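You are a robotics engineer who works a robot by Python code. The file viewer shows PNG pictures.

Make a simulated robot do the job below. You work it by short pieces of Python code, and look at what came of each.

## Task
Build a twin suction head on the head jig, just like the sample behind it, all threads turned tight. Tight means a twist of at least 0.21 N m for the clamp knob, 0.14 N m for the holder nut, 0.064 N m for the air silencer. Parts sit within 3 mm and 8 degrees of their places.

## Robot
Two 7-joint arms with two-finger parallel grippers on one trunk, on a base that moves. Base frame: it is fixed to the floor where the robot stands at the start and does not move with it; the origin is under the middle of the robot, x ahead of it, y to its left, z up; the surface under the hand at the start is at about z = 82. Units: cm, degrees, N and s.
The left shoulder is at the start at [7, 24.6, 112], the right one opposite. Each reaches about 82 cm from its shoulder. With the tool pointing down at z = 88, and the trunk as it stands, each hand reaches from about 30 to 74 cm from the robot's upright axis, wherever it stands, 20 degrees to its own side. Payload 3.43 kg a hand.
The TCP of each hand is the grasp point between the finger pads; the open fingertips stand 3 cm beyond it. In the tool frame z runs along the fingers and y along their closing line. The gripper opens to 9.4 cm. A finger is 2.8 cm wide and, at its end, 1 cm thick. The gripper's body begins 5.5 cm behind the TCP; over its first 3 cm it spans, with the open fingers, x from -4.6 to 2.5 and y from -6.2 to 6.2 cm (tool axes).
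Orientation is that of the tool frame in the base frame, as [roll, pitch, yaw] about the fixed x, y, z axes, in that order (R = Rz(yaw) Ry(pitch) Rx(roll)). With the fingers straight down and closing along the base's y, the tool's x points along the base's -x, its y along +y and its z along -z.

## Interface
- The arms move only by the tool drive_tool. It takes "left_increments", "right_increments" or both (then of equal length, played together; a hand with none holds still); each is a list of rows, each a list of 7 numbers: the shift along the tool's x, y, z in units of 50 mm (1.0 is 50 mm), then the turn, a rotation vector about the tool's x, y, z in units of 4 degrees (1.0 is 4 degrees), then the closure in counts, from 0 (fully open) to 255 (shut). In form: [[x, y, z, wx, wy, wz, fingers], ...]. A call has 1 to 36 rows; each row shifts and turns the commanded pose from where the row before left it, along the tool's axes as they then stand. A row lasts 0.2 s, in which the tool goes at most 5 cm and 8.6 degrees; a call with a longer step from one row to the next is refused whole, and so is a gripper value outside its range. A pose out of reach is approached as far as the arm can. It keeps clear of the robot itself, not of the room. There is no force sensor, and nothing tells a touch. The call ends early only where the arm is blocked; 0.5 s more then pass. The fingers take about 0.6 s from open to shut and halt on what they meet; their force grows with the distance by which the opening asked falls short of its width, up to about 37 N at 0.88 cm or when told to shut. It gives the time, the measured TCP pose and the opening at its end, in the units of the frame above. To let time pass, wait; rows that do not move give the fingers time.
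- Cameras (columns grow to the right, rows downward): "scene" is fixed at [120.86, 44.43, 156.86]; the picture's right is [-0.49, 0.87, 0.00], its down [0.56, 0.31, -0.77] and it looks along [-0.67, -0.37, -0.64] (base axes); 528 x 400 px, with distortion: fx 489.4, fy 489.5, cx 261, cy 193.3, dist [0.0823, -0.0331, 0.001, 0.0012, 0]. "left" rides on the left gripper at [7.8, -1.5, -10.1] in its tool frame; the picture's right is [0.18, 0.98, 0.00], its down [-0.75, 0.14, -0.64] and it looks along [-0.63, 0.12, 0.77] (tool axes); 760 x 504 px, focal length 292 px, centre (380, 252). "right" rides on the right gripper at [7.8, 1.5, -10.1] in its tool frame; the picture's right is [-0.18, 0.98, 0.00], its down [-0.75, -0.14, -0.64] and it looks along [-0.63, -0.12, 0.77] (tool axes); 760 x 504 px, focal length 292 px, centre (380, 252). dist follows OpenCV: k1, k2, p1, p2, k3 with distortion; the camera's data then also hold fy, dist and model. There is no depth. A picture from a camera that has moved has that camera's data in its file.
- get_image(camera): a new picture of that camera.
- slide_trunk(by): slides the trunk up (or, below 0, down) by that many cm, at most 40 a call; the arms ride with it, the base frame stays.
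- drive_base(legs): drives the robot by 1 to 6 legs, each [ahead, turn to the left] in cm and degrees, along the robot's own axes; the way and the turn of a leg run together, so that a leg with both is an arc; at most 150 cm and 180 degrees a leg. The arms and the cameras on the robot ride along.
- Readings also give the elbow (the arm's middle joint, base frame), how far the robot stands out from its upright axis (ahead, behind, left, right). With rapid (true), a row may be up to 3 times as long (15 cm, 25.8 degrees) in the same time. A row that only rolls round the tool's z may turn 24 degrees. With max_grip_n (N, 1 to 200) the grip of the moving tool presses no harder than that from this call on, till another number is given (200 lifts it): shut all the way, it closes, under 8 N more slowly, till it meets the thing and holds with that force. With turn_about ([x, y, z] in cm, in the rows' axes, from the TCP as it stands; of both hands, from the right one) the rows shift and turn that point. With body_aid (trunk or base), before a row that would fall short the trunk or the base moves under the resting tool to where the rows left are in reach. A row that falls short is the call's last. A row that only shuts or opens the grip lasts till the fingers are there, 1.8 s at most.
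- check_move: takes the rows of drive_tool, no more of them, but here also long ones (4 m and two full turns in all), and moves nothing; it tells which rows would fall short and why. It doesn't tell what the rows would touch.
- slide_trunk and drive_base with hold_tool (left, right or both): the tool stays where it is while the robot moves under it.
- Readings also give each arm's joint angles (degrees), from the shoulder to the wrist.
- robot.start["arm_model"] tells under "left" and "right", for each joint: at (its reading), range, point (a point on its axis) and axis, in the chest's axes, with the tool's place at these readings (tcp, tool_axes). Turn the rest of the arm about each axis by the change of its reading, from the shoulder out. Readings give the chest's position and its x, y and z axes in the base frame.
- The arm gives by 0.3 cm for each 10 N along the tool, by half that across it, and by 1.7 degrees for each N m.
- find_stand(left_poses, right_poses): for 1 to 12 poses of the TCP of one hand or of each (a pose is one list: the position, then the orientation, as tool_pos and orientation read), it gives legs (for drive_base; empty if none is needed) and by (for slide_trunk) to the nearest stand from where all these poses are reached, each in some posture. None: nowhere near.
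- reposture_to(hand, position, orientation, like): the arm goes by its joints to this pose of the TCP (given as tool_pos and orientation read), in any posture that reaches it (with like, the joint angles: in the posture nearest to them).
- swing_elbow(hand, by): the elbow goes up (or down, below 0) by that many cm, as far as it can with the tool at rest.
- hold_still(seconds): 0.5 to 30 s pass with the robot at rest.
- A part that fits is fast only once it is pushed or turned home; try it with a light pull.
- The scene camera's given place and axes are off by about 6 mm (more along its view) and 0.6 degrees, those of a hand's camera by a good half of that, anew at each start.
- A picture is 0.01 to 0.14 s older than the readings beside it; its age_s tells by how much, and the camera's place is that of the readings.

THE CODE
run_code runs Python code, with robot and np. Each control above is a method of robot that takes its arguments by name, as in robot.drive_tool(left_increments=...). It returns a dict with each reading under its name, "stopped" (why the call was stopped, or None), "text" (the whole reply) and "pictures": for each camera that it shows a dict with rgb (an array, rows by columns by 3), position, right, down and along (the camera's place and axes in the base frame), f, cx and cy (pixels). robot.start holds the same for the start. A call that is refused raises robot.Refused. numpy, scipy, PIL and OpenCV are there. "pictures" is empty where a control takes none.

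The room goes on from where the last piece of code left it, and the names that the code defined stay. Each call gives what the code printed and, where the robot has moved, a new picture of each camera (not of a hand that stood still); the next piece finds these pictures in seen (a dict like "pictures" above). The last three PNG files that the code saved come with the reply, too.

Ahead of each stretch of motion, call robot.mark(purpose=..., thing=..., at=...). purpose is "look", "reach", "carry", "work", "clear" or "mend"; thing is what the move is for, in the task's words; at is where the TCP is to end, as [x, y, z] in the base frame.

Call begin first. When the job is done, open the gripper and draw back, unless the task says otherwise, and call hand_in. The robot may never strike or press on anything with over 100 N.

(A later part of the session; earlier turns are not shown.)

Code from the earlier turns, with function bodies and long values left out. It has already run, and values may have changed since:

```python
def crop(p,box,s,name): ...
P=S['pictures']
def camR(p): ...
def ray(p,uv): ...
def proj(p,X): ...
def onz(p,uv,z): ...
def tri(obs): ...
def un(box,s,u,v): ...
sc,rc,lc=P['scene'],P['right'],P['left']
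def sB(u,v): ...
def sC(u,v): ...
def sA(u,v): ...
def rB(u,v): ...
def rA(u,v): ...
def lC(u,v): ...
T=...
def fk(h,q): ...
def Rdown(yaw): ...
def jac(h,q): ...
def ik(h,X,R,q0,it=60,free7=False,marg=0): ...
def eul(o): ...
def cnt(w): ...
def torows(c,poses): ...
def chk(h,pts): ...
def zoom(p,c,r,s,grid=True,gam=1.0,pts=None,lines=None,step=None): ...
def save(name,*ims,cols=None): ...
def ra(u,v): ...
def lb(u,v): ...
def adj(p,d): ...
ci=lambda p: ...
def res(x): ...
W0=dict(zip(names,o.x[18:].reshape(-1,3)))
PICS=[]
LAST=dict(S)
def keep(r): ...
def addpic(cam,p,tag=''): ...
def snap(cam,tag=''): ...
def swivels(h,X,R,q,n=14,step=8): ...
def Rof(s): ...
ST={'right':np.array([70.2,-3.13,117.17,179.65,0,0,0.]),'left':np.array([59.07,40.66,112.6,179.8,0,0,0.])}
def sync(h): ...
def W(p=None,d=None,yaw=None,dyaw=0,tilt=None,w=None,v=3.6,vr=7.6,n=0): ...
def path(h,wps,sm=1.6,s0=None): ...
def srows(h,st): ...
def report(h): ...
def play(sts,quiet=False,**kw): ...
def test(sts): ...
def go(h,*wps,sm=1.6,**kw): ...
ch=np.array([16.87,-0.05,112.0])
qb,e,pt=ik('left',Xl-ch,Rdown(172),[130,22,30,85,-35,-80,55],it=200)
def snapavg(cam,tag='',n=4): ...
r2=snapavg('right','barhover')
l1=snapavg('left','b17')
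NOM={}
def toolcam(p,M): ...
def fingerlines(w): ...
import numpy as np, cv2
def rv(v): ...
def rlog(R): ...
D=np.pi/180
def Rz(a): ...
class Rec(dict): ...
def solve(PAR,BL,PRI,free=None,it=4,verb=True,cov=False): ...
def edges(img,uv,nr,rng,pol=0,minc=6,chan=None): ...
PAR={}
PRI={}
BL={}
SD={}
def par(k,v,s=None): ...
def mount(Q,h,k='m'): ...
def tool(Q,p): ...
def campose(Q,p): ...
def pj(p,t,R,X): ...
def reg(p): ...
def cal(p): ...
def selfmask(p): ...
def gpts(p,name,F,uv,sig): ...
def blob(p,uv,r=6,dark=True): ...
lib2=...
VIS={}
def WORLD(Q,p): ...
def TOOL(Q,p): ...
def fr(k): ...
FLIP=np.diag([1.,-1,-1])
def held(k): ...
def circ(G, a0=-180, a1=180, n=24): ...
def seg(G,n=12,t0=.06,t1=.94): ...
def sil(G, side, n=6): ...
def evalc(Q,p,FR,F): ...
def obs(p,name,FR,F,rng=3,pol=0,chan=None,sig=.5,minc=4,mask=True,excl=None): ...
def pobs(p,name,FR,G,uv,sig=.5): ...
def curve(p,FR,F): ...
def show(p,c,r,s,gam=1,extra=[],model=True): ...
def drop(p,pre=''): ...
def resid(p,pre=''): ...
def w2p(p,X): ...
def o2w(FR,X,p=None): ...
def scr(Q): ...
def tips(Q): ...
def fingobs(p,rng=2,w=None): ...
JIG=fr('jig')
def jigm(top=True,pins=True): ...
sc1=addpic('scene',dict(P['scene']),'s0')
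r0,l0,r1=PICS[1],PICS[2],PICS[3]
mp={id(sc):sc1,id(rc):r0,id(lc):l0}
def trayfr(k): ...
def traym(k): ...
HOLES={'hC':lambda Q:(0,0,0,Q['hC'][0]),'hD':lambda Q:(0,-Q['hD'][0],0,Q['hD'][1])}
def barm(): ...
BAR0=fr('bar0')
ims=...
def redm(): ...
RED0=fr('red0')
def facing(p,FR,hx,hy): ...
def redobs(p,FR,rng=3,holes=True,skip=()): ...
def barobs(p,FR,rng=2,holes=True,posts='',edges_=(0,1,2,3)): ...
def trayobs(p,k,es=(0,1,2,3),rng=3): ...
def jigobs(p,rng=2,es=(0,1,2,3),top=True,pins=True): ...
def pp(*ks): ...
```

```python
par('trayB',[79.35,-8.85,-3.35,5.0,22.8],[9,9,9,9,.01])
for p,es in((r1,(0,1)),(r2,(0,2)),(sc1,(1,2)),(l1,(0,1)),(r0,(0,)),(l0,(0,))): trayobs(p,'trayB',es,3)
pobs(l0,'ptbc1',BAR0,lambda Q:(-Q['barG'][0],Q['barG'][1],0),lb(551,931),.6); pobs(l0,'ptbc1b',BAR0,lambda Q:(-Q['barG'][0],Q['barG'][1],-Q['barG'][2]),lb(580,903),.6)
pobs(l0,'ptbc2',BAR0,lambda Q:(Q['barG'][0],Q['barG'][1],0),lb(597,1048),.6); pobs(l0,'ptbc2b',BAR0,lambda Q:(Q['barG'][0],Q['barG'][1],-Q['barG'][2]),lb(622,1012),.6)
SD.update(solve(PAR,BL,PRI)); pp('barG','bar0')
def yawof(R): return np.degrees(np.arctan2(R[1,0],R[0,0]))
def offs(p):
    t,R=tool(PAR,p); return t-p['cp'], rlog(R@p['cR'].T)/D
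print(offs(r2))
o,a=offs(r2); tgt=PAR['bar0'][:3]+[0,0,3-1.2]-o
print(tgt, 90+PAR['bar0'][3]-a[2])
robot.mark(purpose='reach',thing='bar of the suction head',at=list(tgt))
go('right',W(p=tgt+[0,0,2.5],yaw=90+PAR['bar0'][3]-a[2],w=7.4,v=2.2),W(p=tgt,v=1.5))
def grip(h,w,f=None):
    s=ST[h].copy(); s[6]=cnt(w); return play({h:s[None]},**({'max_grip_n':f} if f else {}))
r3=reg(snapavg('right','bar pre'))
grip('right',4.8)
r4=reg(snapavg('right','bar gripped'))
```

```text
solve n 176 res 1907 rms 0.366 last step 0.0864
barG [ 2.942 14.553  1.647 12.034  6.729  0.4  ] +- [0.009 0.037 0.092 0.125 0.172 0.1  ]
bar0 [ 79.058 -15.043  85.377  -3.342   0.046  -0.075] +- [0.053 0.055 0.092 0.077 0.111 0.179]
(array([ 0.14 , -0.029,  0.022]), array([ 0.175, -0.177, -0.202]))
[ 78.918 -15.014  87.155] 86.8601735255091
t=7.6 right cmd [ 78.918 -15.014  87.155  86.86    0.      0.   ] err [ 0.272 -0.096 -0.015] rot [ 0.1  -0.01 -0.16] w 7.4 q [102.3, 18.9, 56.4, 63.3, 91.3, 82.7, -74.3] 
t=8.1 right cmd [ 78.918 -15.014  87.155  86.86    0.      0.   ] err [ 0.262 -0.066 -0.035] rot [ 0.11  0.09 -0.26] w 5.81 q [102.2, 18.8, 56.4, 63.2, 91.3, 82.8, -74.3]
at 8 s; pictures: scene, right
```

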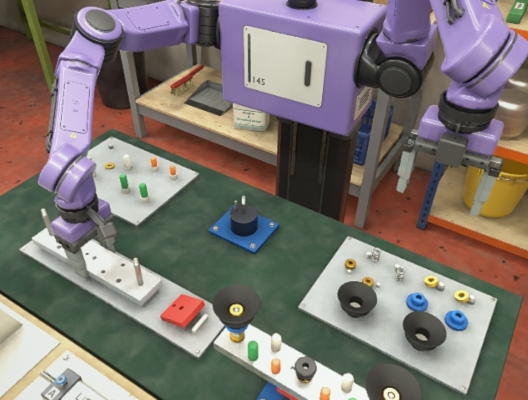

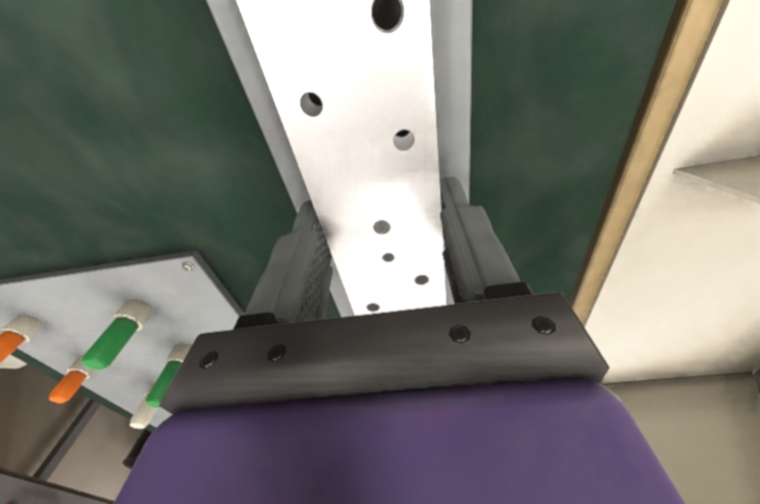

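```python
HB=held('barH')
def setheld(k,p,FR,pri=None):
    t,R=tool(PAR,p); o,Ro=FR(PAR,p); Rl=R.T@Ro; yaw=yawof(FLIP@Rl); tl=rlog(Rl@(FLIP@Rz(yaw)).T)/D
    par(k,np.r_[R.T@(o-t),yaw,tl[:2]],pri)
def seedpose(p,q):
    # start picture p's pose from q's offset to the command
    o,a=offs(q); PAR['p%d'%p['id']][:]=np.r_[p['cp']+o-p['tcp'],rlog(rv(a*D)@p['cR']@p['Rt'].T)/D]
seedpose(r3,r2); seedpose(r4,r2); setheld('barH',r4,BAR0)
for rg in(4,2):
    barobs(r3,BAR0,rg,edges_=(0,2)); trayobs(r3,'trayB',(0,2),rg); trayobs(r3,'trayR',(1,),rg+1)
    barobs(r4,HB,rg,edges_=(0,2)); trayobs(r4,'trayB',(0,2),rg); trayobs(r4,'trayR',(1,),rg+1)
    SD.update(solve(PAR,BL,PRI))
pp('barH','bar0','barG','hC','hD','hS','hO','hG','mright'); print(offs(r2),offs(r3),offs(r4),HB(PAR,r4)[0])
save('a.png',show(r4,(370,160),(150,160),3,model=False),show(r3,(370,160),(150,160),3,model=False))
robot.mark(purpose='carry',thing='bar of the suction head',at=[68,-25,96])
go('right',W(d=[0,0,4],v=2),W(p=[68,-25,96]))
```

```text
solve n 194 res 2195 rms 0.399 last step 0.1293
solve n 194 res 2198 rms 0.395 last step 0.031
barH [ -0.024  -0.029   1.672 -90.076  -0.263  -0.221] +- [0.037 0.009 0.069 0.078 0.257 0.118]
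bar0 [ 79.037 -15.094  85.395  -3.393   0.019  -0.067] +- [0.036 0.044 0.079 0.07  0.094 0.103]
barG [ 2.933 14.56   1.651 12.038  6.734  0.4  ] +- [0.008 0.035 0.091 0.125 0.172 0.1  ]
hC [0.408] +- [0.004]
hD [2.003 0.295] +- [0.009 0.005]
hS [-1.608  5.91   0.402] +- [0.006 0.015 0.003]
hO [1.609 3.999 0.397] +- [0.006 0.01  0.003]
hG [1.608 8.046 0.479] +- [0.007 0.019 0.006]
mright [ 0.329 -0.049 -0.034  0.133  0.073 -0.107] +- [0.039 0.019 0.064 0.051 0.073 0.06 ]
(array([ 0.119, -0.09 ,  0.021]), array([ 0.12 , -0.145, -0.235])) (array([ 0.259, -0.071, -0.062]), array([ 0.164, -0.084, -0.143])) (array([ 0.262, -0.034, -0.066]), array([ 0.162,  0.035, -0.179])) [ 79.149 -15.066  85.417]
t=10.7 right cmd [ 68.   -25.    96.    86.86   0.     0.  ] err [ 0.32 -0.01  0.05] rot [ 0.1  -0.01 -0.16] w 5.79 q [127.3, 47.3, 48.1, 101.2, 86.6, 87.7, -71.1]
at 11 s; pictures: scene, right, a.png
```

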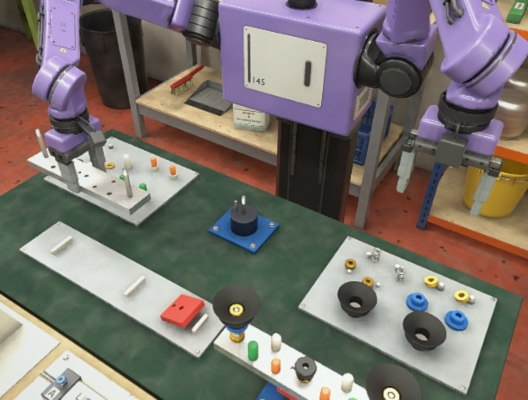

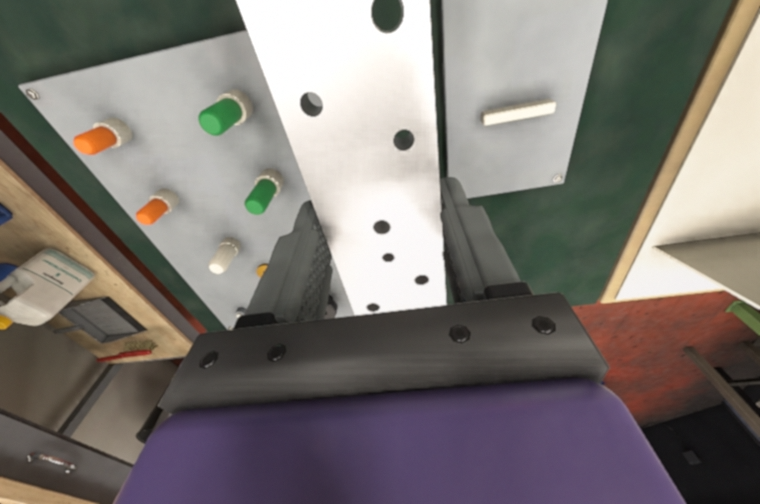

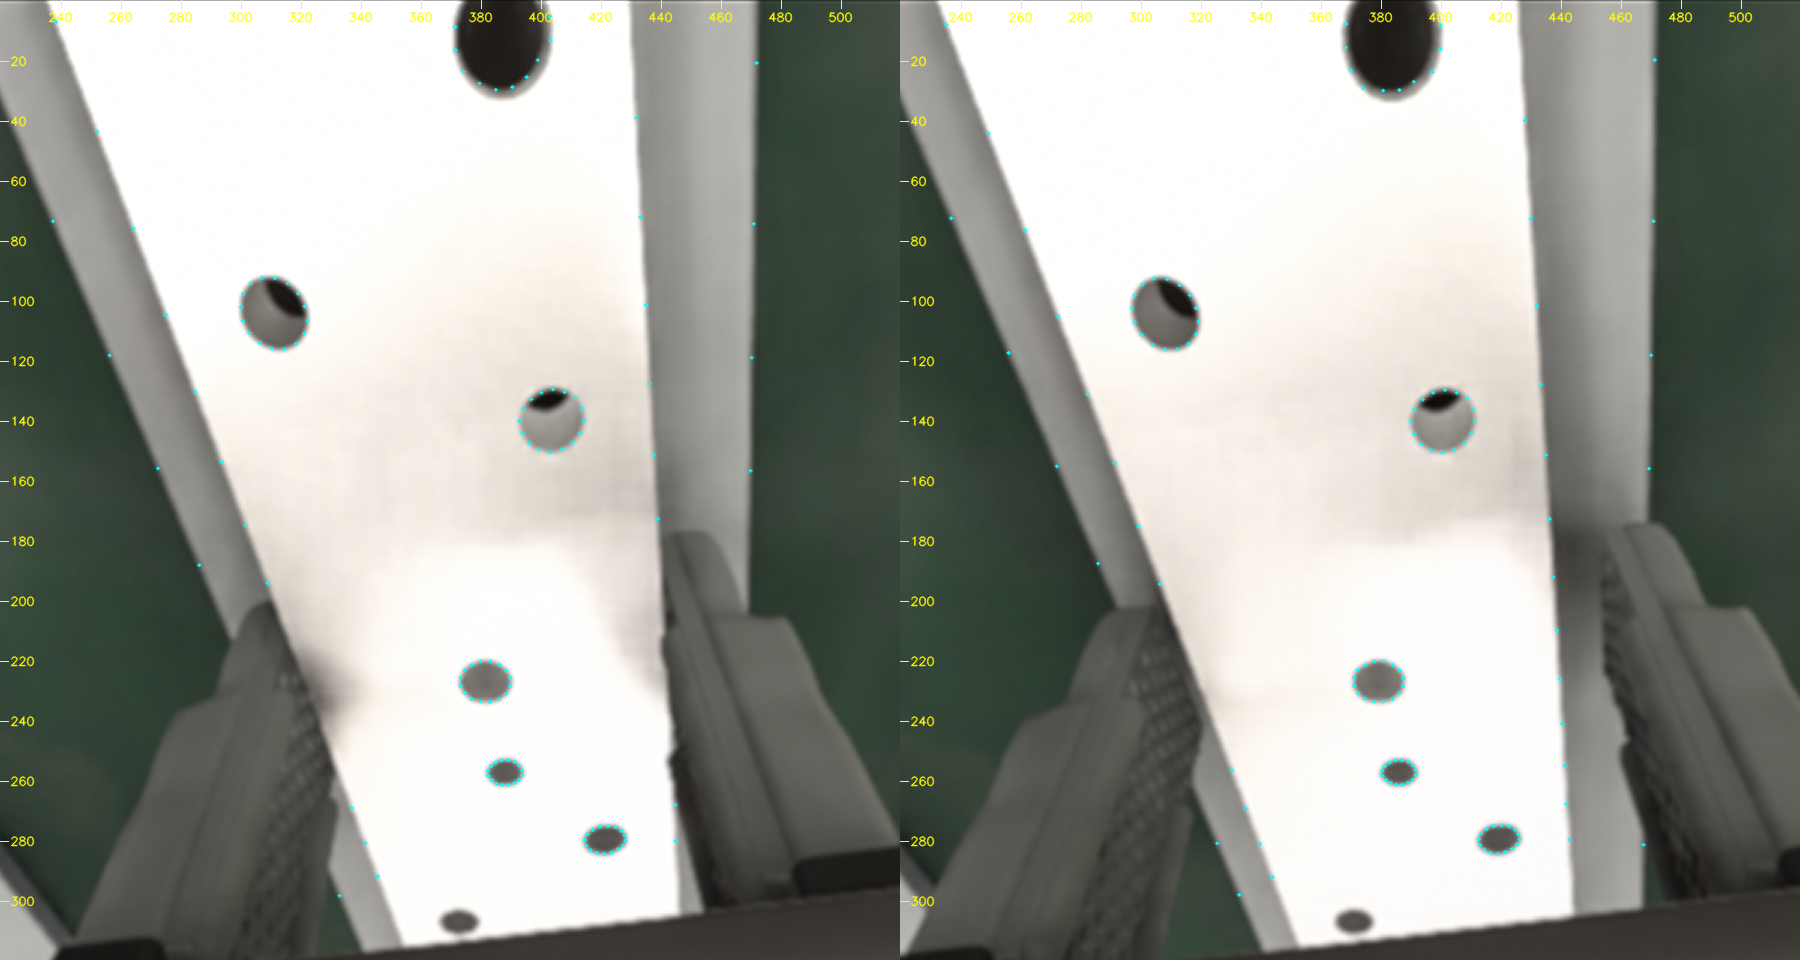

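```python
for p in(r2,r3,r4): drop(p,'barhGL')
r5=reg(snapavg('right','bar held'))
robot.mark(purpose='reach',thing='red plate of the suction head',at=[73,22,106.5])
qb,e,pt=ik('left',np.array([73,22,106.5])-ch,Rdown(172),qb,it=200)
r=keep(robot.reposture_to(hand='left',position=[73,22,106.5],orientation=[180,0,172],like=[float(v) for v in qb]))
ST['left']=np.array([73,22,106.5,172,0,0,0.]); sync('left'); report('left'); print(r['text'])
l2=reg(snapavg('left','sample'))
save('a.png',zoom(l2,(450,200),(200,130),3.5))
```

```text
t=13.7 left cmd [ 73.   22.  106.5 172.    0.    0. ] err [ 0.02 -0.14  0.07] rot [0.11 0.09 0.1 ] w 9.41 q [139.8, 27.3, 36.7, 83.0, -15.8, -92.1, 48.6] 
time_s: 13.7
left_tool_pos: [73.02, 21.86, 106.57]
left_orientation: [179.9, -0.1, 172.1]
left_gripper_width: 9.41
left_joint angles: [139.8, 27.3, 36.7, 83.0, -15.8, -92.1, 48.6]
left_elbow: [43.07, 36.44, 130.58]
right_tool_pos: [68.25, -25.08, 96.07]
right_orientation: [180.0, -0.1, 86.7]
right_gripper_width: 5.79
right_joint angles: [127.2, 47.4, 48.0, 101.3, 86.6, 87.5, -71.0]
right_elbow: [41.84, -44.55, 123.4]
trunk travel left (down, up): [-70.0, 14.0]
robot x, y, heading: [17.03, -0.21, -0.6]
stands out: [62.0, 27.2, 44.2, 52.5]
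chest position: [17.05, -0.07, 112.07]
chest axes: [[1.0, -0.0034, -0.0009], [0.0034, 1.0, 0.0004], [0.0009, -0.0004, 1.0]]
at 14 s; pictures: scene, left, a.png
```

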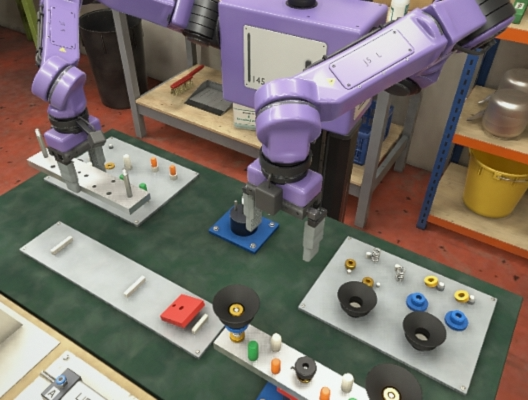

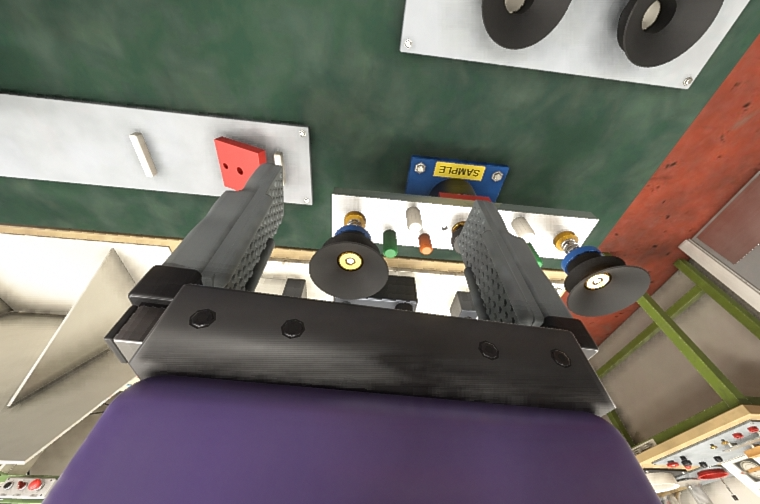

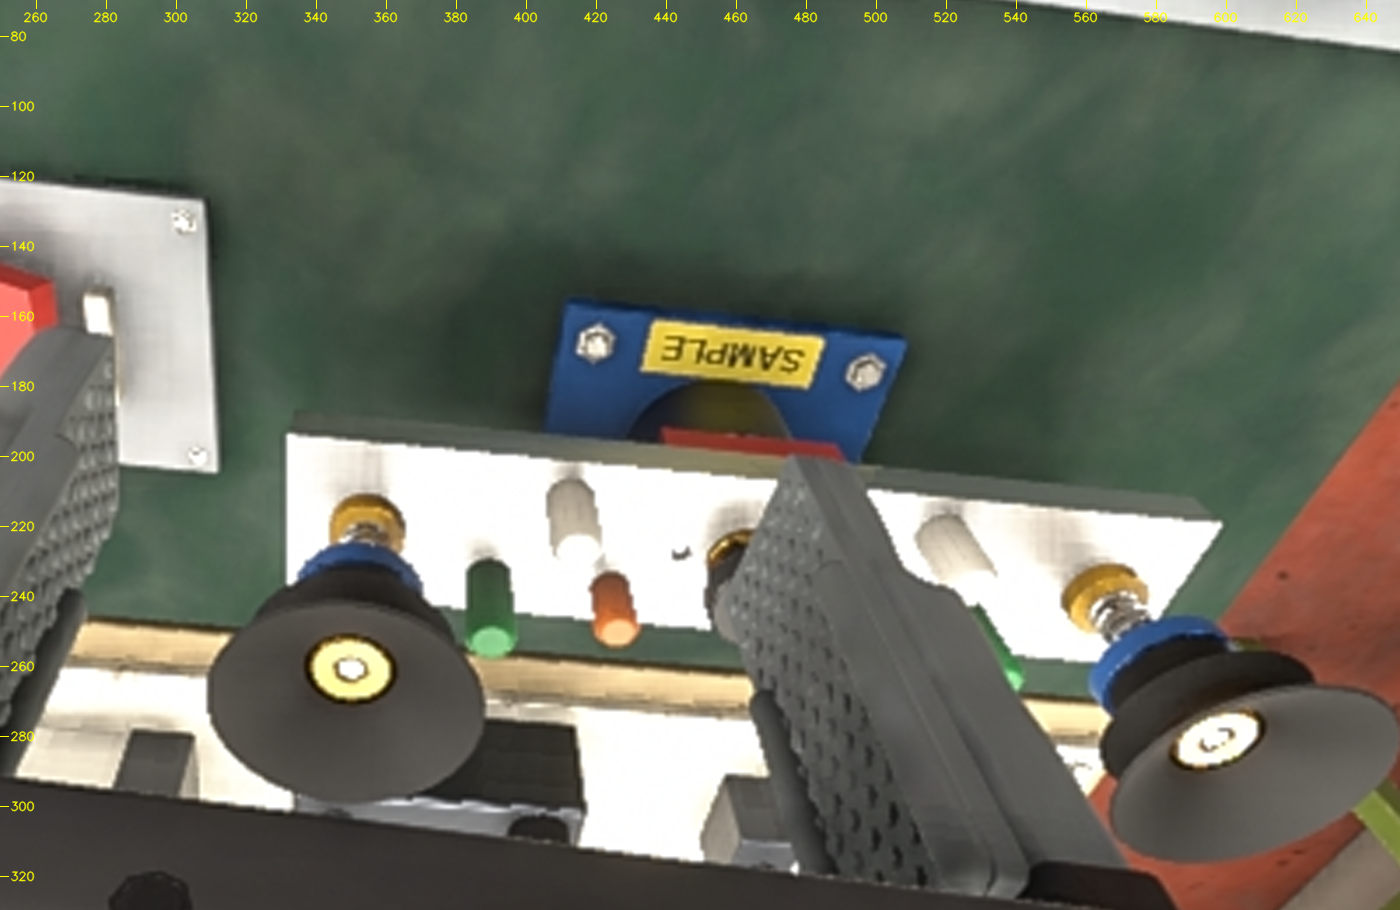

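```python
par('smp',[83.8,31.6,89.3,-3.35]); SMP=fr('smp')
def cn(a,b,z=0): return lambda Q:(a*Q['barG'][0],b*Q['barG'][1],-z*Q['barG'][2])
pobs(l2,'c1',SMP,cn(-1,-1),(331.5,193.3)); pobs(l2,'c2',SMP,cn(-1,1),(598.7,218.7)); pobs(l1,'c2',SMP,cn(-1,1),(389.7,269)); pobs(r1,'c1',SMP,cn(-1,-1),(550.3,147.3))
pobs(sc1,'c3',SMP,cn(1,-1),sA(119,413)); pobs(sc1,'c1',SMP,cn(-1,-1),sA(296,319))
for p,uv in((l2,(444.3,227.7)),(l1,(280.3,264)),(r1,(643.7,157.3))): pobs(p,'shD',SMP,lambda Q:HOLES['hD'](Q)[:3],uv,.7)
par('sz',[6.7,3.7,2.2,3.2,2.4])  # post top, green, orange, knob, silencer
for p,uv in((l2,(350,260.5)),(r1,(593,190.7)),(sc1,sA(231,249))): pobs(p,'spR',SMP,lambda Q:(0,-Q['barG'][3],Q['sz'][0]),uv)
for p,uv in((l2,(597.5,281)),(sc1,sC(506,877))): pobs(p,'spL',SMP,lambda Q:(0,Q['barG'][3],Q['sz'][0]),uv)
for p,s,uv in((l2,-1,(390,252.5)),(l1,1,(341.3,297)),(r1,1,(742,170)),(sc1,-1,sA(315,419))): pobs(p,'sG',SMP,lambda Q,s=s:(Q['hG'][0],s*Q['hG'][1],Q['sz'][1]),uv)
for p,s,uv in((l2,-1,(426.3,250)),(l1,1,(316.3,288.3)),(r1,1,(700,170.7)),(sc1,-1,sA(429,506))): pobs(p,'sO',SMP,lambda Q,s=s:(Q['hO'][0],s*Q['hO'][1],Q['sz'][2]),uv)
for p,uv in((l1,(289.5,278)),(r1,(675.2,163.3)),(sc1,sA(578,528))): pobs(p,'sK',SMP,lambda Q:(0,0,Q['sz'][3]),uv)
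for rg in (4,2):
    trayobs(l2,'trayB',(0,1,2),rg); trayobs(l2,'trayL',(2,3),rg); barobs(r5,HB,rg,edges_=(0,2),holes=['hC','hD','hSL','hOL','hOR']); trayobs(r5,'trayR',(0,1),rg);trayobs(r5,'trayB',(2,),rg)
    SD.update(solve(PAR,BL,PRI))
pp('smp','sz','barG','barH','hG','hS','hO'); print(offs(l2),offs(r5))
def cc(p,FR,x,y,z,r,a0=-180,a1=180): return curve(p,FR,circ(lambda Q:(x,y,z,r),a0,a1,n=48))
ims=[]
for p,s,R_,sc_ in((l2,-1,55,6),(l2,1,55,6),(sc1,-1,33,10),(r1,-1,47,7)):
    y=s*PAR['barG'][3]
    ln=[cc(p,SMP,0,y,0,1.2,-90,90),cc(p,SMP,0,y,0.8,1.2,-120,120),cc(p,SMP,0,y,PAR['sz'][0],1.05),cc(p,SMP,0,y,8.6,3.25),cc(p,SMP,0,y,3.6,1.7,-100,100)]
    ims.append(zoom(p,w2p(p,o2w(SMP,[0,y,5])),R_,sc_,lines=ln))
save('a.png',*ims,cols=2)
```

```text
solve n 215 res 2455 rms 0.383 last step 0.0011
solve n 215 res 2456 rms 0.384 last step 0.0006
smp [83.848 31.779 89.565 -3.487] +- [0.052 0.044 0.087 0.103]
sz [6.856 3.305 2.315 2.626 2.4  ] +- [   0.054    0.06     0.061    0.069 1000.   ]
barG [ 2.933 14.548  1.638 12.023  6.733  0.4  ] +- [0.007 0.026 0.091 0.029 0.167 0.1  ]
barH [ -0.033  -0.031   1.684 -90.131  -0.4    -0.072] +- [0.035 0.009 0.066 0.07  0.331 0.15 ]
hG [1.602 8.01  0.456] +- [0.013 0.018 0.009]
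hS [-1.606  5.915  0.405] +- [0.006 0.014 0.003]
hO [1.609 4.007 0.398] +- [0.005 0.01  0.003]
(array([ 0.058, -0.058, -0.018]), array([ 0.098, -0.024,  0.145])) (array([ 0.31 , -0.135, -0.009]), array([ 0.127, -0.05 , -0.141]))
at 14 s; pictures: a.png
```

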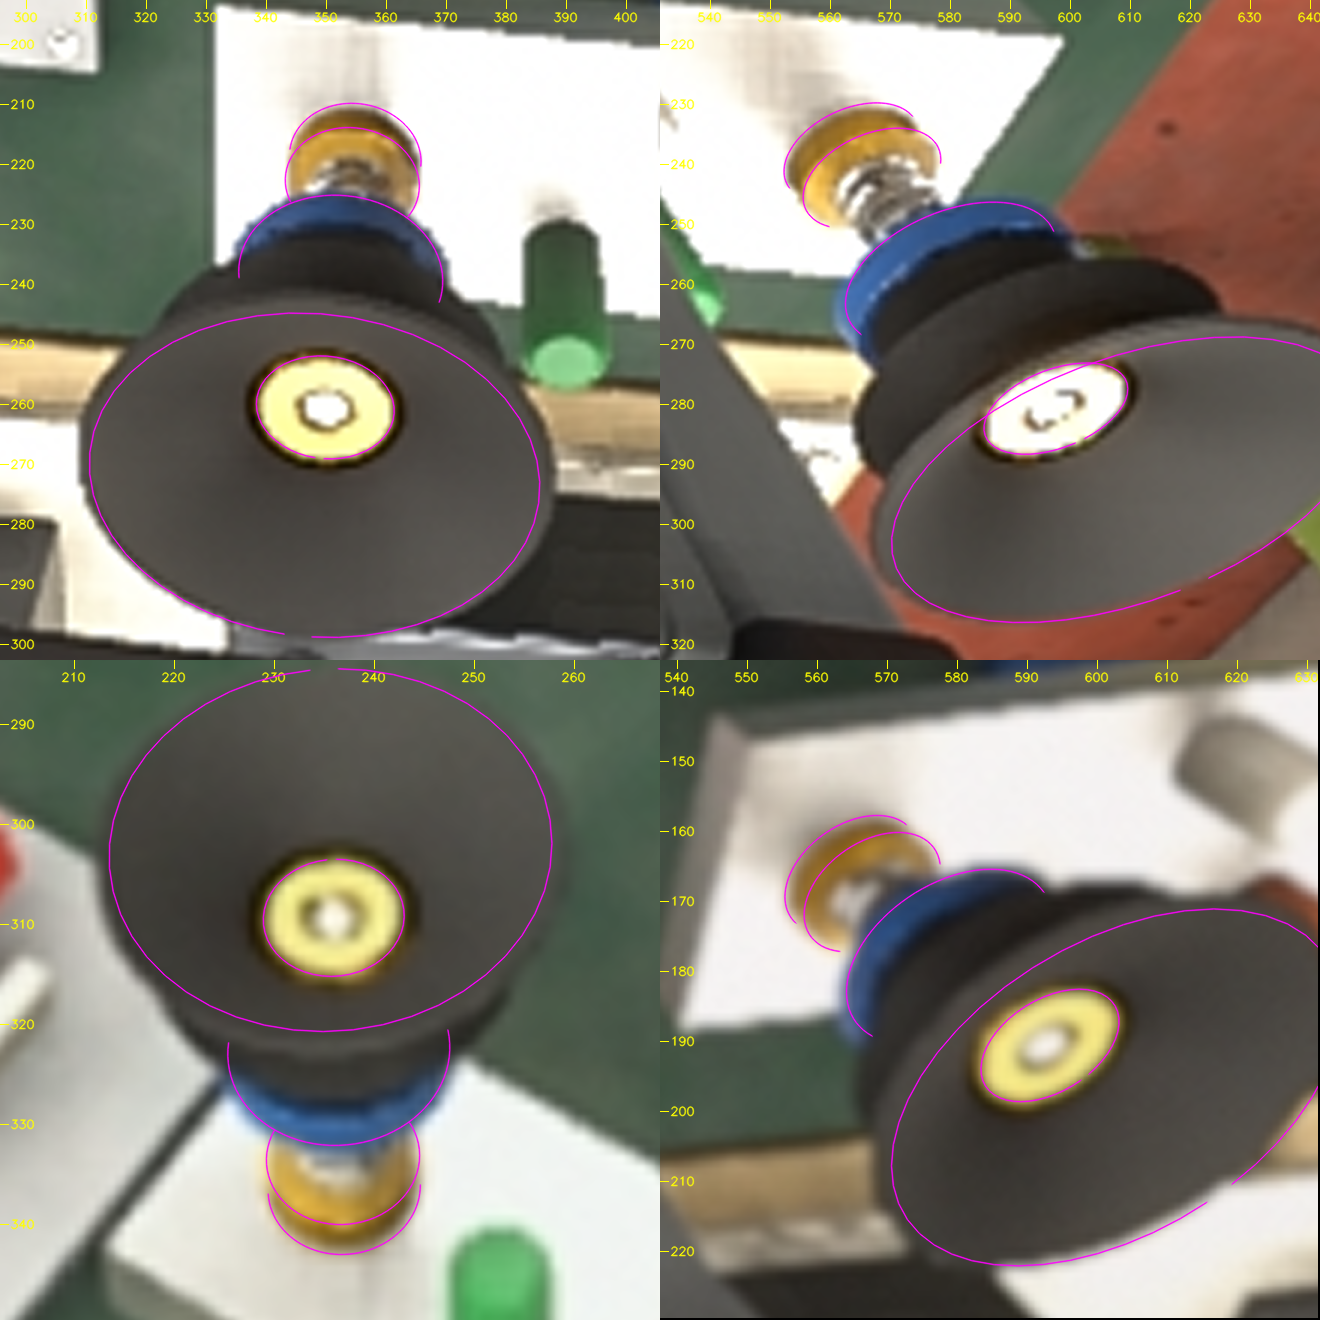

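```python
o,Ro=RED0(PAR,None); n=Ro[:,2]; v=PAR['red0']; print(v)
tg=o+2.2*n-offs(l2)[0]; hov=tg+4.5*n
pl=path('left',[W(p=[78,7,99],yaw=105,tilt=[14,-1],w=7.8),W(p=hov,yaw=90+v[3],tilt=v[4:6],v=2.5)])
print(len(pl),test({'left':np.vstack([pl,np.r_[tg,pl[-1][3:]]])}))
```

```text
[80.278  6.3   84.783 -5.506 21.186 -1.549]
15 every row is in reach
at 14 s; pictures: scene
```

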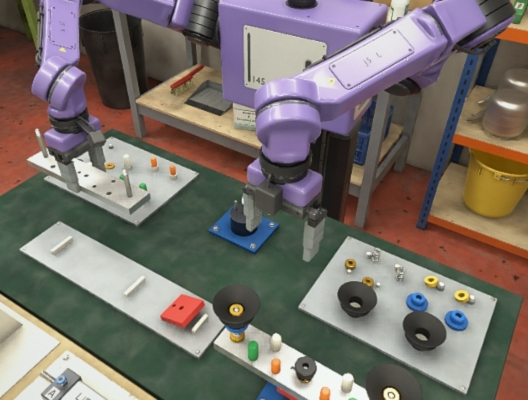

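```python
robot.mark(purpose='reach',thing='red plate of the suction head',at=list(hov))
play({'left':pl})
l3=reg(snapavg('left','red hover')); seedpose(l3,l2)
save('a.png',zoom(l3,(380,170),(150,130),4,lines=[curve(l3,RED0,F) for F in redm().values()]))
```

```text
t=17.4 left cmd [80.043  3.937 91.046 84.494 21.186 -1.549] err [-0.133  0.063 -0.016] rot [-0.04 -0.01  0.2 ] w 7.86 q [97.7, -14.4, 50.5, 29.2, -32.0, -109.3, -21.6]
at 17 s; pictures: scene, left, a.png
```

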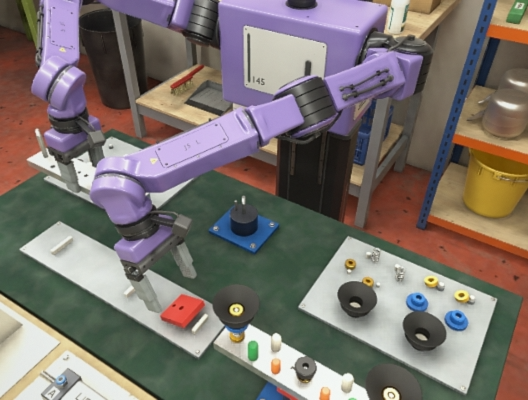

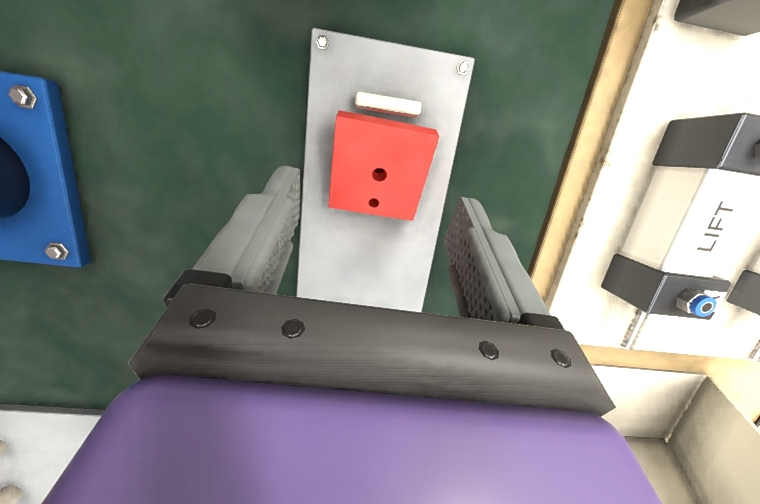

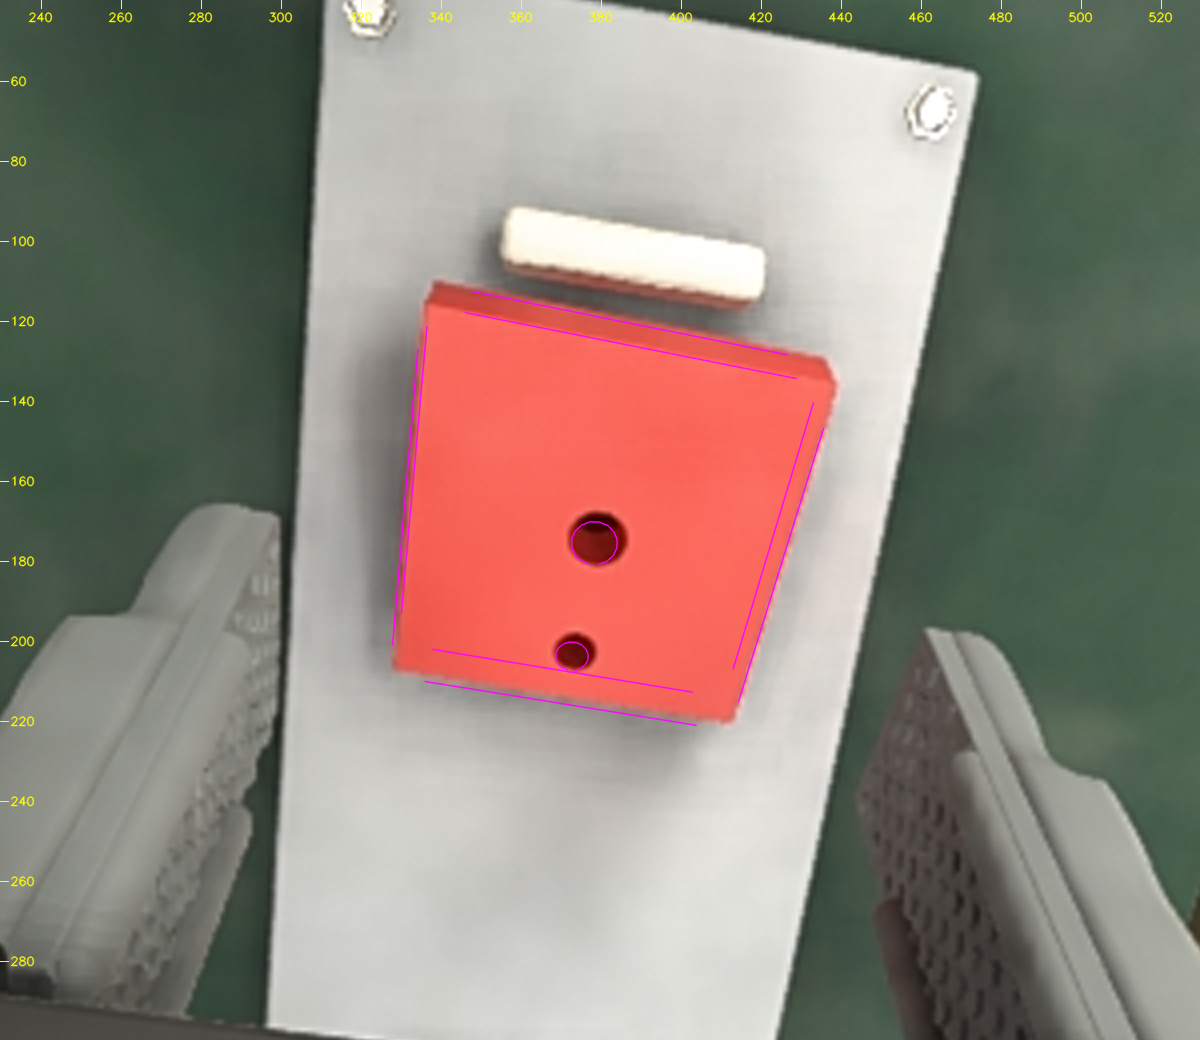

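```python
for p in(sc1,r0,r1): drop(p,'redh')
PAR['redG'][3:]=[.44,.32]
for rg in(3,2):
    redobs(l3,RED0,rg); trayobs(l3,'trayB',(0,1,2),rg+1); jigobs(l3,rg+2,es=(1,2,3),top=False,pins=False); fingobs(l3)
    SD.update(solve(PAR,BL,PRI))
pp('red0','redG','mleft','jig','jigG'); print(offs(l3)); resid(l3)
save('a.png',show(l3,(250,150),(250,140),3,model=False))
```

```text
solve n 221 res 2569 rms 0.388 last step 0.0006
solve n 221 res 2571 rms 0.388 last step 0.0001
red0 [80.271  6.294 84.765 -5.321 21.778 -1.557] +- [0.032 0.031 0.072 0.133 0.275 0.297]
redG [2.9   2.921 1.079 0.441 0.336] +- [0.007 0.009 0.022 0.01  0.011]
mleft [-0.107  0.171  0.183  0.198  0.048  0.007] +- [0.032 0.015 0.057 0.045 0.066 0.048]
jig [55.151  4.379 86.73  -3.358] +- [0.03  0.029 0.07  0.108]
jigG [ 4.986  6.    -4.027  2.976] +- [0.01  0.009 0.021 0.008]
(array([ 0.01 , -0.092,  0.058]), array([-0.082, -0.014,  0.201]))
13 red hover {'camread': (-0.2, 0.5, 6), 'redT0': (-0.2, 0.1, 14), 'redT1': (0.3, 0.2, 14), 'redB1': (-0.3, 0.2, 14), 'redT2': (-0.0, 0.1, 14), 'redT3': (0.2, 0.1, 14), 'redhC': (0.0, 0.2, 16), 'redhD': (-0.0, 0.1, 16), 'trayB0': (0.4, 0.2, 8), 'trayB1': (-0.0, 0.2, 24), 'trayB2': (0.0, 0.1, 9), 'jigE1': (0.3, 0.4, 3), 'jigE2': (0.0, 0.2, 14), 'jigE3': (0.2, 0.2, 7), 'fing10': (-0.7, 1.5, 9), 'fing11': (0.4, 0.2, 4), 'fing12': (-0.1, 1.9, 4), 'fing-10': (-0.5, 0.3, 12), 'fing-11': (0.0, 0.4, 4), 'fing-12': (-0.8, 0.9, 5)}
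at 17 s; pictures: a.png
```

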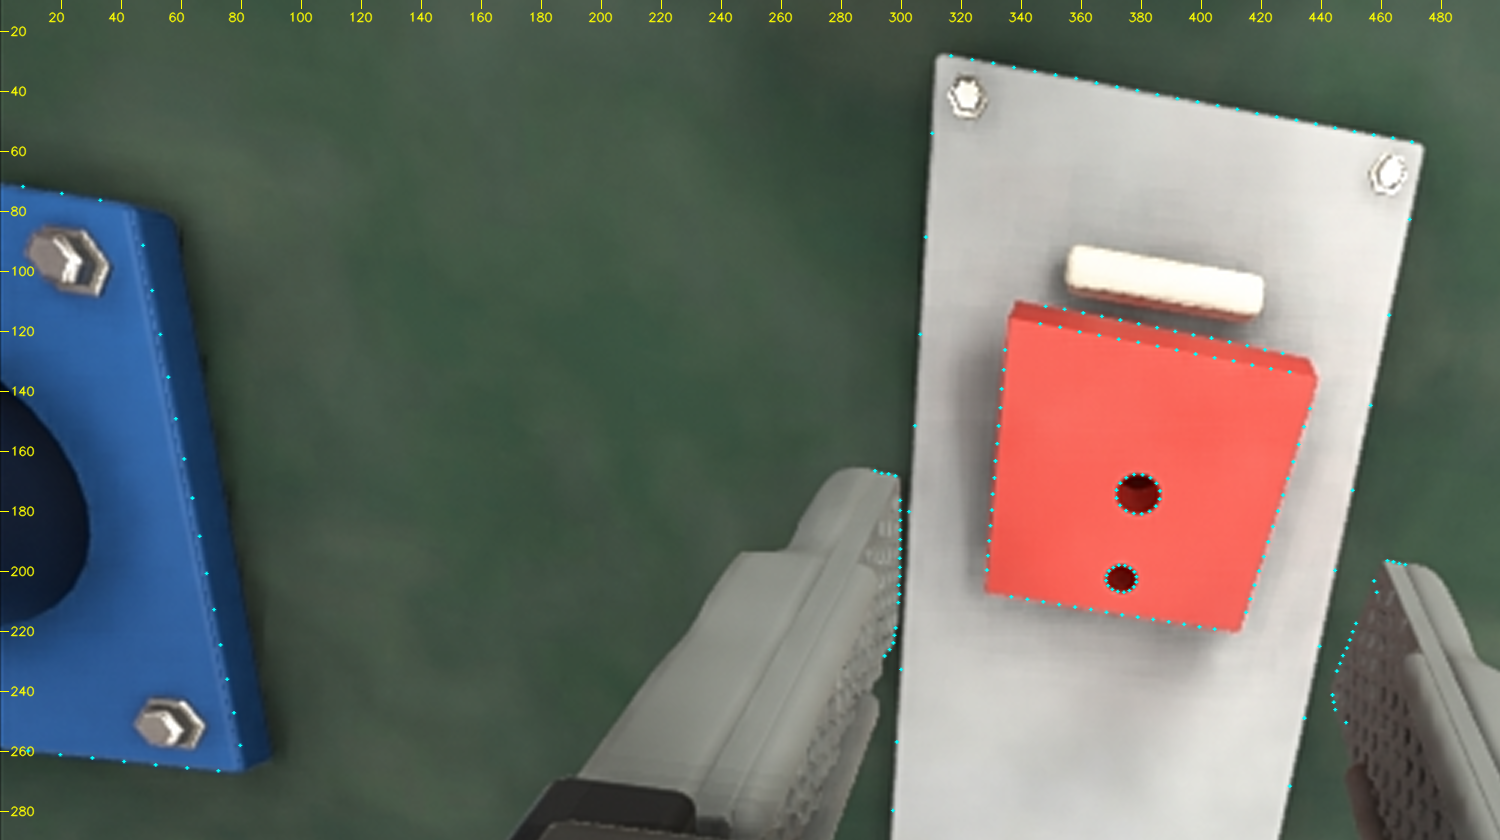

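```python
o,Ro=RED0(PAR,None); n=Ro[:,2]; v=PAR['red0']; of,a=offs(l3)
tg=o+2.2*n-of
robot.mark(purpose='reach',thing='red plate of the suction head',at=list(tg))
go('left',W(p=tg,yaw=90+v[3]-a[2],tilt=v[4:6]-a[:2],w=7.0,v=1.8))
grip('left',4.8)
l4=reg(snapavg('left','red gripped')); seedpose(l4,l3)
HR=held('redH'); setheld('redH',l4,RED0)
for rg in(4,2):
    redobs(l4,HR,rg); trayobs(l4,'trayB',(0,1,2),rg+1)
    SD.update(solve(PAR,BL,PRI))
pp('redH','redG'); print(offs(l4))
save('a.png',show(l4,(380,170),(150,130),4,model=False))
```

```text
t=19.0 left cmd [80.202  5.569 86.749 84.477 21.859 -1.543] err [-0.002  0.001  0.011] rot [0.02 0.28 0.05] w 7.07 q [94.1, -13.2, 47.6, 29.8, -34.8, -103.9, -24.1] 
t=19.6 left cmd [80.202  5.569 86.749 84.477 21.859 -1.543] err [-0.062  0.141  0.091] rot [ 0.18 -0.11  0.1 ] w 5.75 q [94.4, -13.0, 47.3, 30.7, -35.2, -103.3, -23.7] 
solve n 233 res 2652 rms 0.386 last step 0.0029
solve n 233 res 2686 rms 0.383 last step 0.0007
redH [ -0.102   0.008   2.086 -89.904   0.025   0.195] +- [0.035 0.01  0.068 0.211 0.473 0.34 ]
redG [2.898 2.919 1.088 0.445 0.34 ] +- [0.007 0.008 0.019 0.006 0.007]
(array([-0.009,  0.035,  0.056]), array([ 0.125, -0.14 ,  0.149]))
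at 20 s; pictures: scene, left, a.png
```

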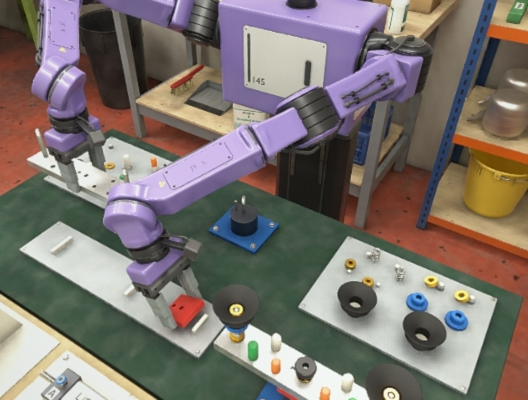

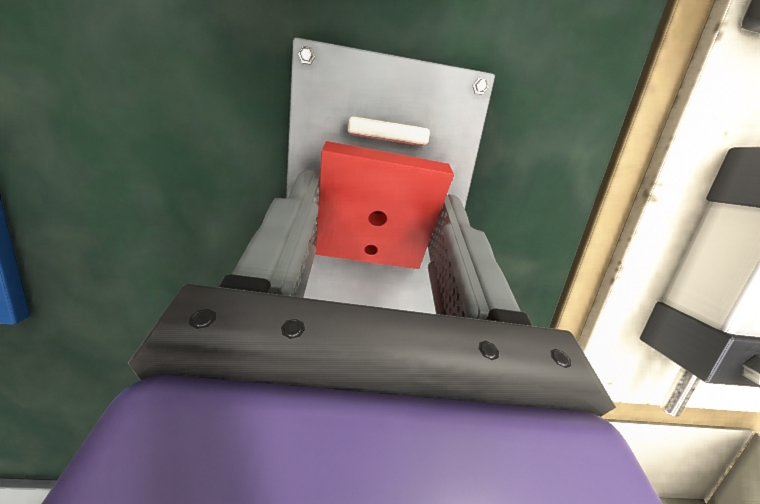

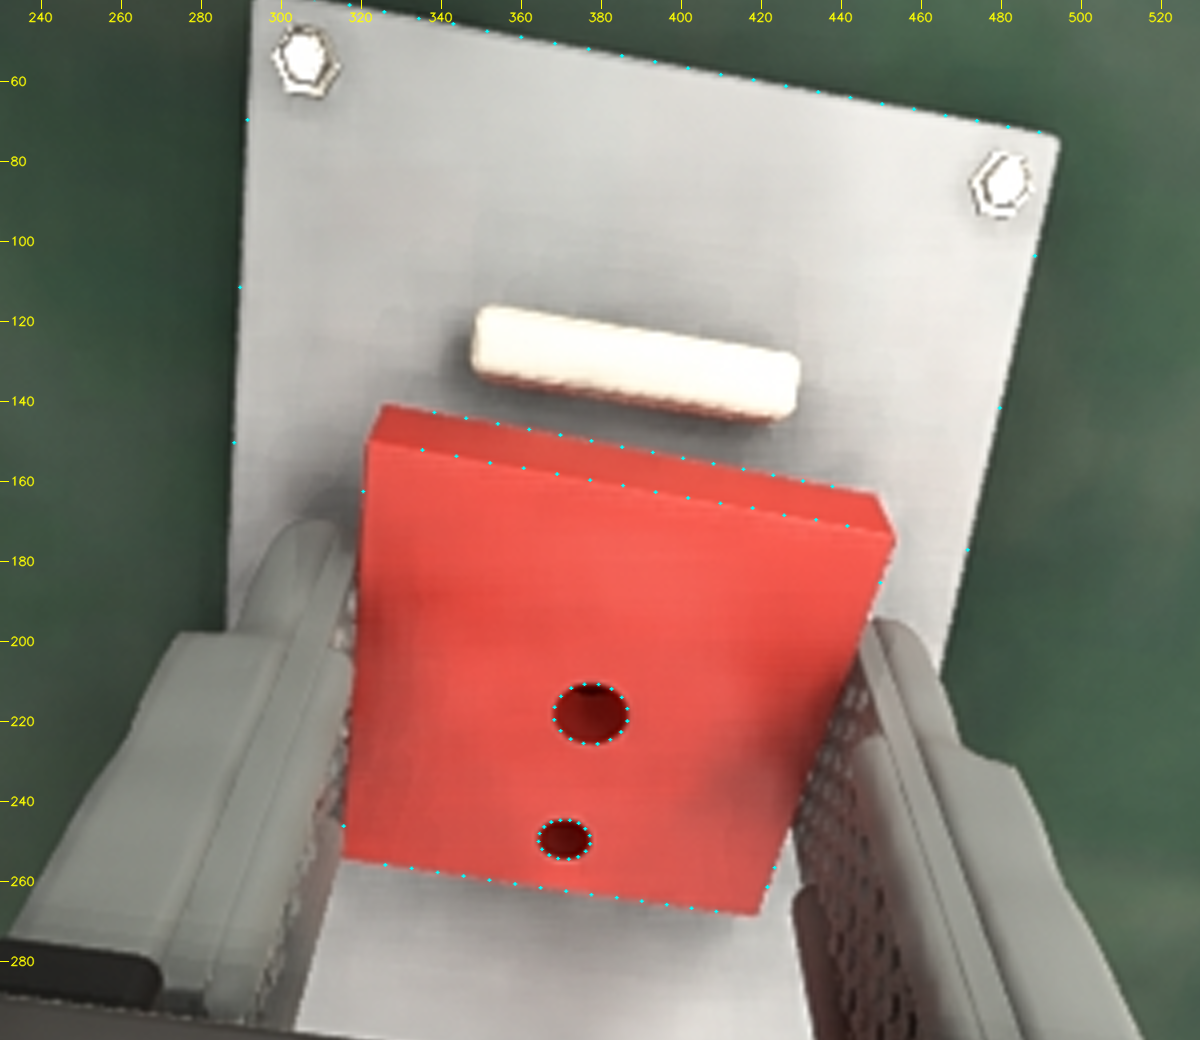

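```python
chb=np.array([9.4,0,112.])
for h,LL in(('right',[[48.7,-19.2,87,150],[48.4,-25,87,150],[57.5,-41.4,86,140],[57.2,12.3,93,180],[53.9,10.4,93,180],[55.2,4.4,90,86.6]]),('left',[[50.3,32,86,180],[51.8,48.9,86,200],[64.5,44.9,87,180],[54.5,-7.6,102,176],[54.5,-7.6,92,176],[55.9,16.4,102,176],[55.2,4.4,90,86.6]])):
    for p in LL:
        q,e,pt=ik(h,np.array(p[:3])-chb,Rdown(p[3]),LAST[h+'_joint angles'] if h=='right' else qb,free7=True,it=200); print(h,p,np.round(q),round(e,2))
robot.mark(purpose='carry',thing='red plate of the suction head',at=[60,4.4,96])
go('left',W(d=2.5*n+[0,0,1],v=2),W(p=[67.5,4.4,96],yaw=86.7,tilt=[0,0]))
r=keep(robot.drive_base(legs=[[-7.5,0]])); print(r['text'])
```

```text
right [48.7, -19.2, 87, 150] [ 124.   50.   43.  127.   76.   73. -103.] 0.0
right [48.4, -25, 87, 150] [ 130.   61.   36.  129.   72.   77. -114.] 0.0
right [57.5, -41.4, 86, 140] [ 128.   67.   33.  100.   78.   79. -139.] 0.0
right [57.2, 12.3, 93, 180] [ 109.  -10.   66.   68.   94.   87. -136.] 0.0
right [53.9, 10.4, 93, 180] [ 112.   -4.   67.   81.   93.   84. -129.] 0.0
right [55.2, 4.4, 90, 86.6] [110.   6.  63.  90.  90.  79. -35.] 0.0
left [50.3, 32, 86, 180] [147.  54.  10. 123. -60. -61.  58.] 0.0
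left [51.8, 48.9, 86, 200] [164.  72.  -7. 103. -57. -75.  53.] 0.0
left [64.5, 44.9, 87, 180] [123.  51.  27.  77. -38. -73.  28.] 0.0
left [54.5, -7.6, 102, 176] [138.  -7.  52.  83.  -9. -79.  78.] 0.01
left [54.5, -7.6, 92, 176] [128. -10.  48.  86. -20. -66.  77.] 0.0
left [55.9, 16.4, 102, 176] [148.  29.  36. 109. -23. -77.  63.] 0.01
left [55.2, 4.4, 90, 86.6] [116.  20.  57. 102. -47. -75.  -2.] 0.0
t=22.0 left cmd [67.5  4.4 96.  86.7  0.   0. ] err [-0.03  0.14  0.01] rot [0. 0. 0.] w 5.75 q [120.2, 18.1, 58.4, 91.7, -36.1, -83.6, -8.8] 
time_s: 23.9
left_tool_pos: [59.76, 4.53, 96.21]
left_orientation: [-180.0, 0.0, 86.7]
left_gripper_width: 5.75
left_joint angles: [120.2, 18.1, 58.4, 91.7, -36.1, -83.6, -8.8]
left_elbow: [41.6, 31.3, 124.88]
right_tool_pos: [60.43, -25.17, 96.12]
right_orientation: [180.0, -0.1, 86.6]
right_gripper_width: 5.79
right_joint angles: [127.4, 47.4, 48.0, 101.3, 86.6, 87.8, -71.2]
right_elbow: [34.37, -44.42, 123.23]
trunk travel left (down, up): [-70.0, 14.0]
robot x, y, heading: [9.37, -0.08, -0.3]
stands out: [56.3, 27.2, 38.7, 52.5]
chest position: [9.39, -0.04, 112.02]
chest axes: [[1.0, -0.0043, -0.0001], [0.0043, 1.0, 0.0004], [0.0001, -0.0004, 1.0]]
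at 24 s; pictures: scene, right, left
```

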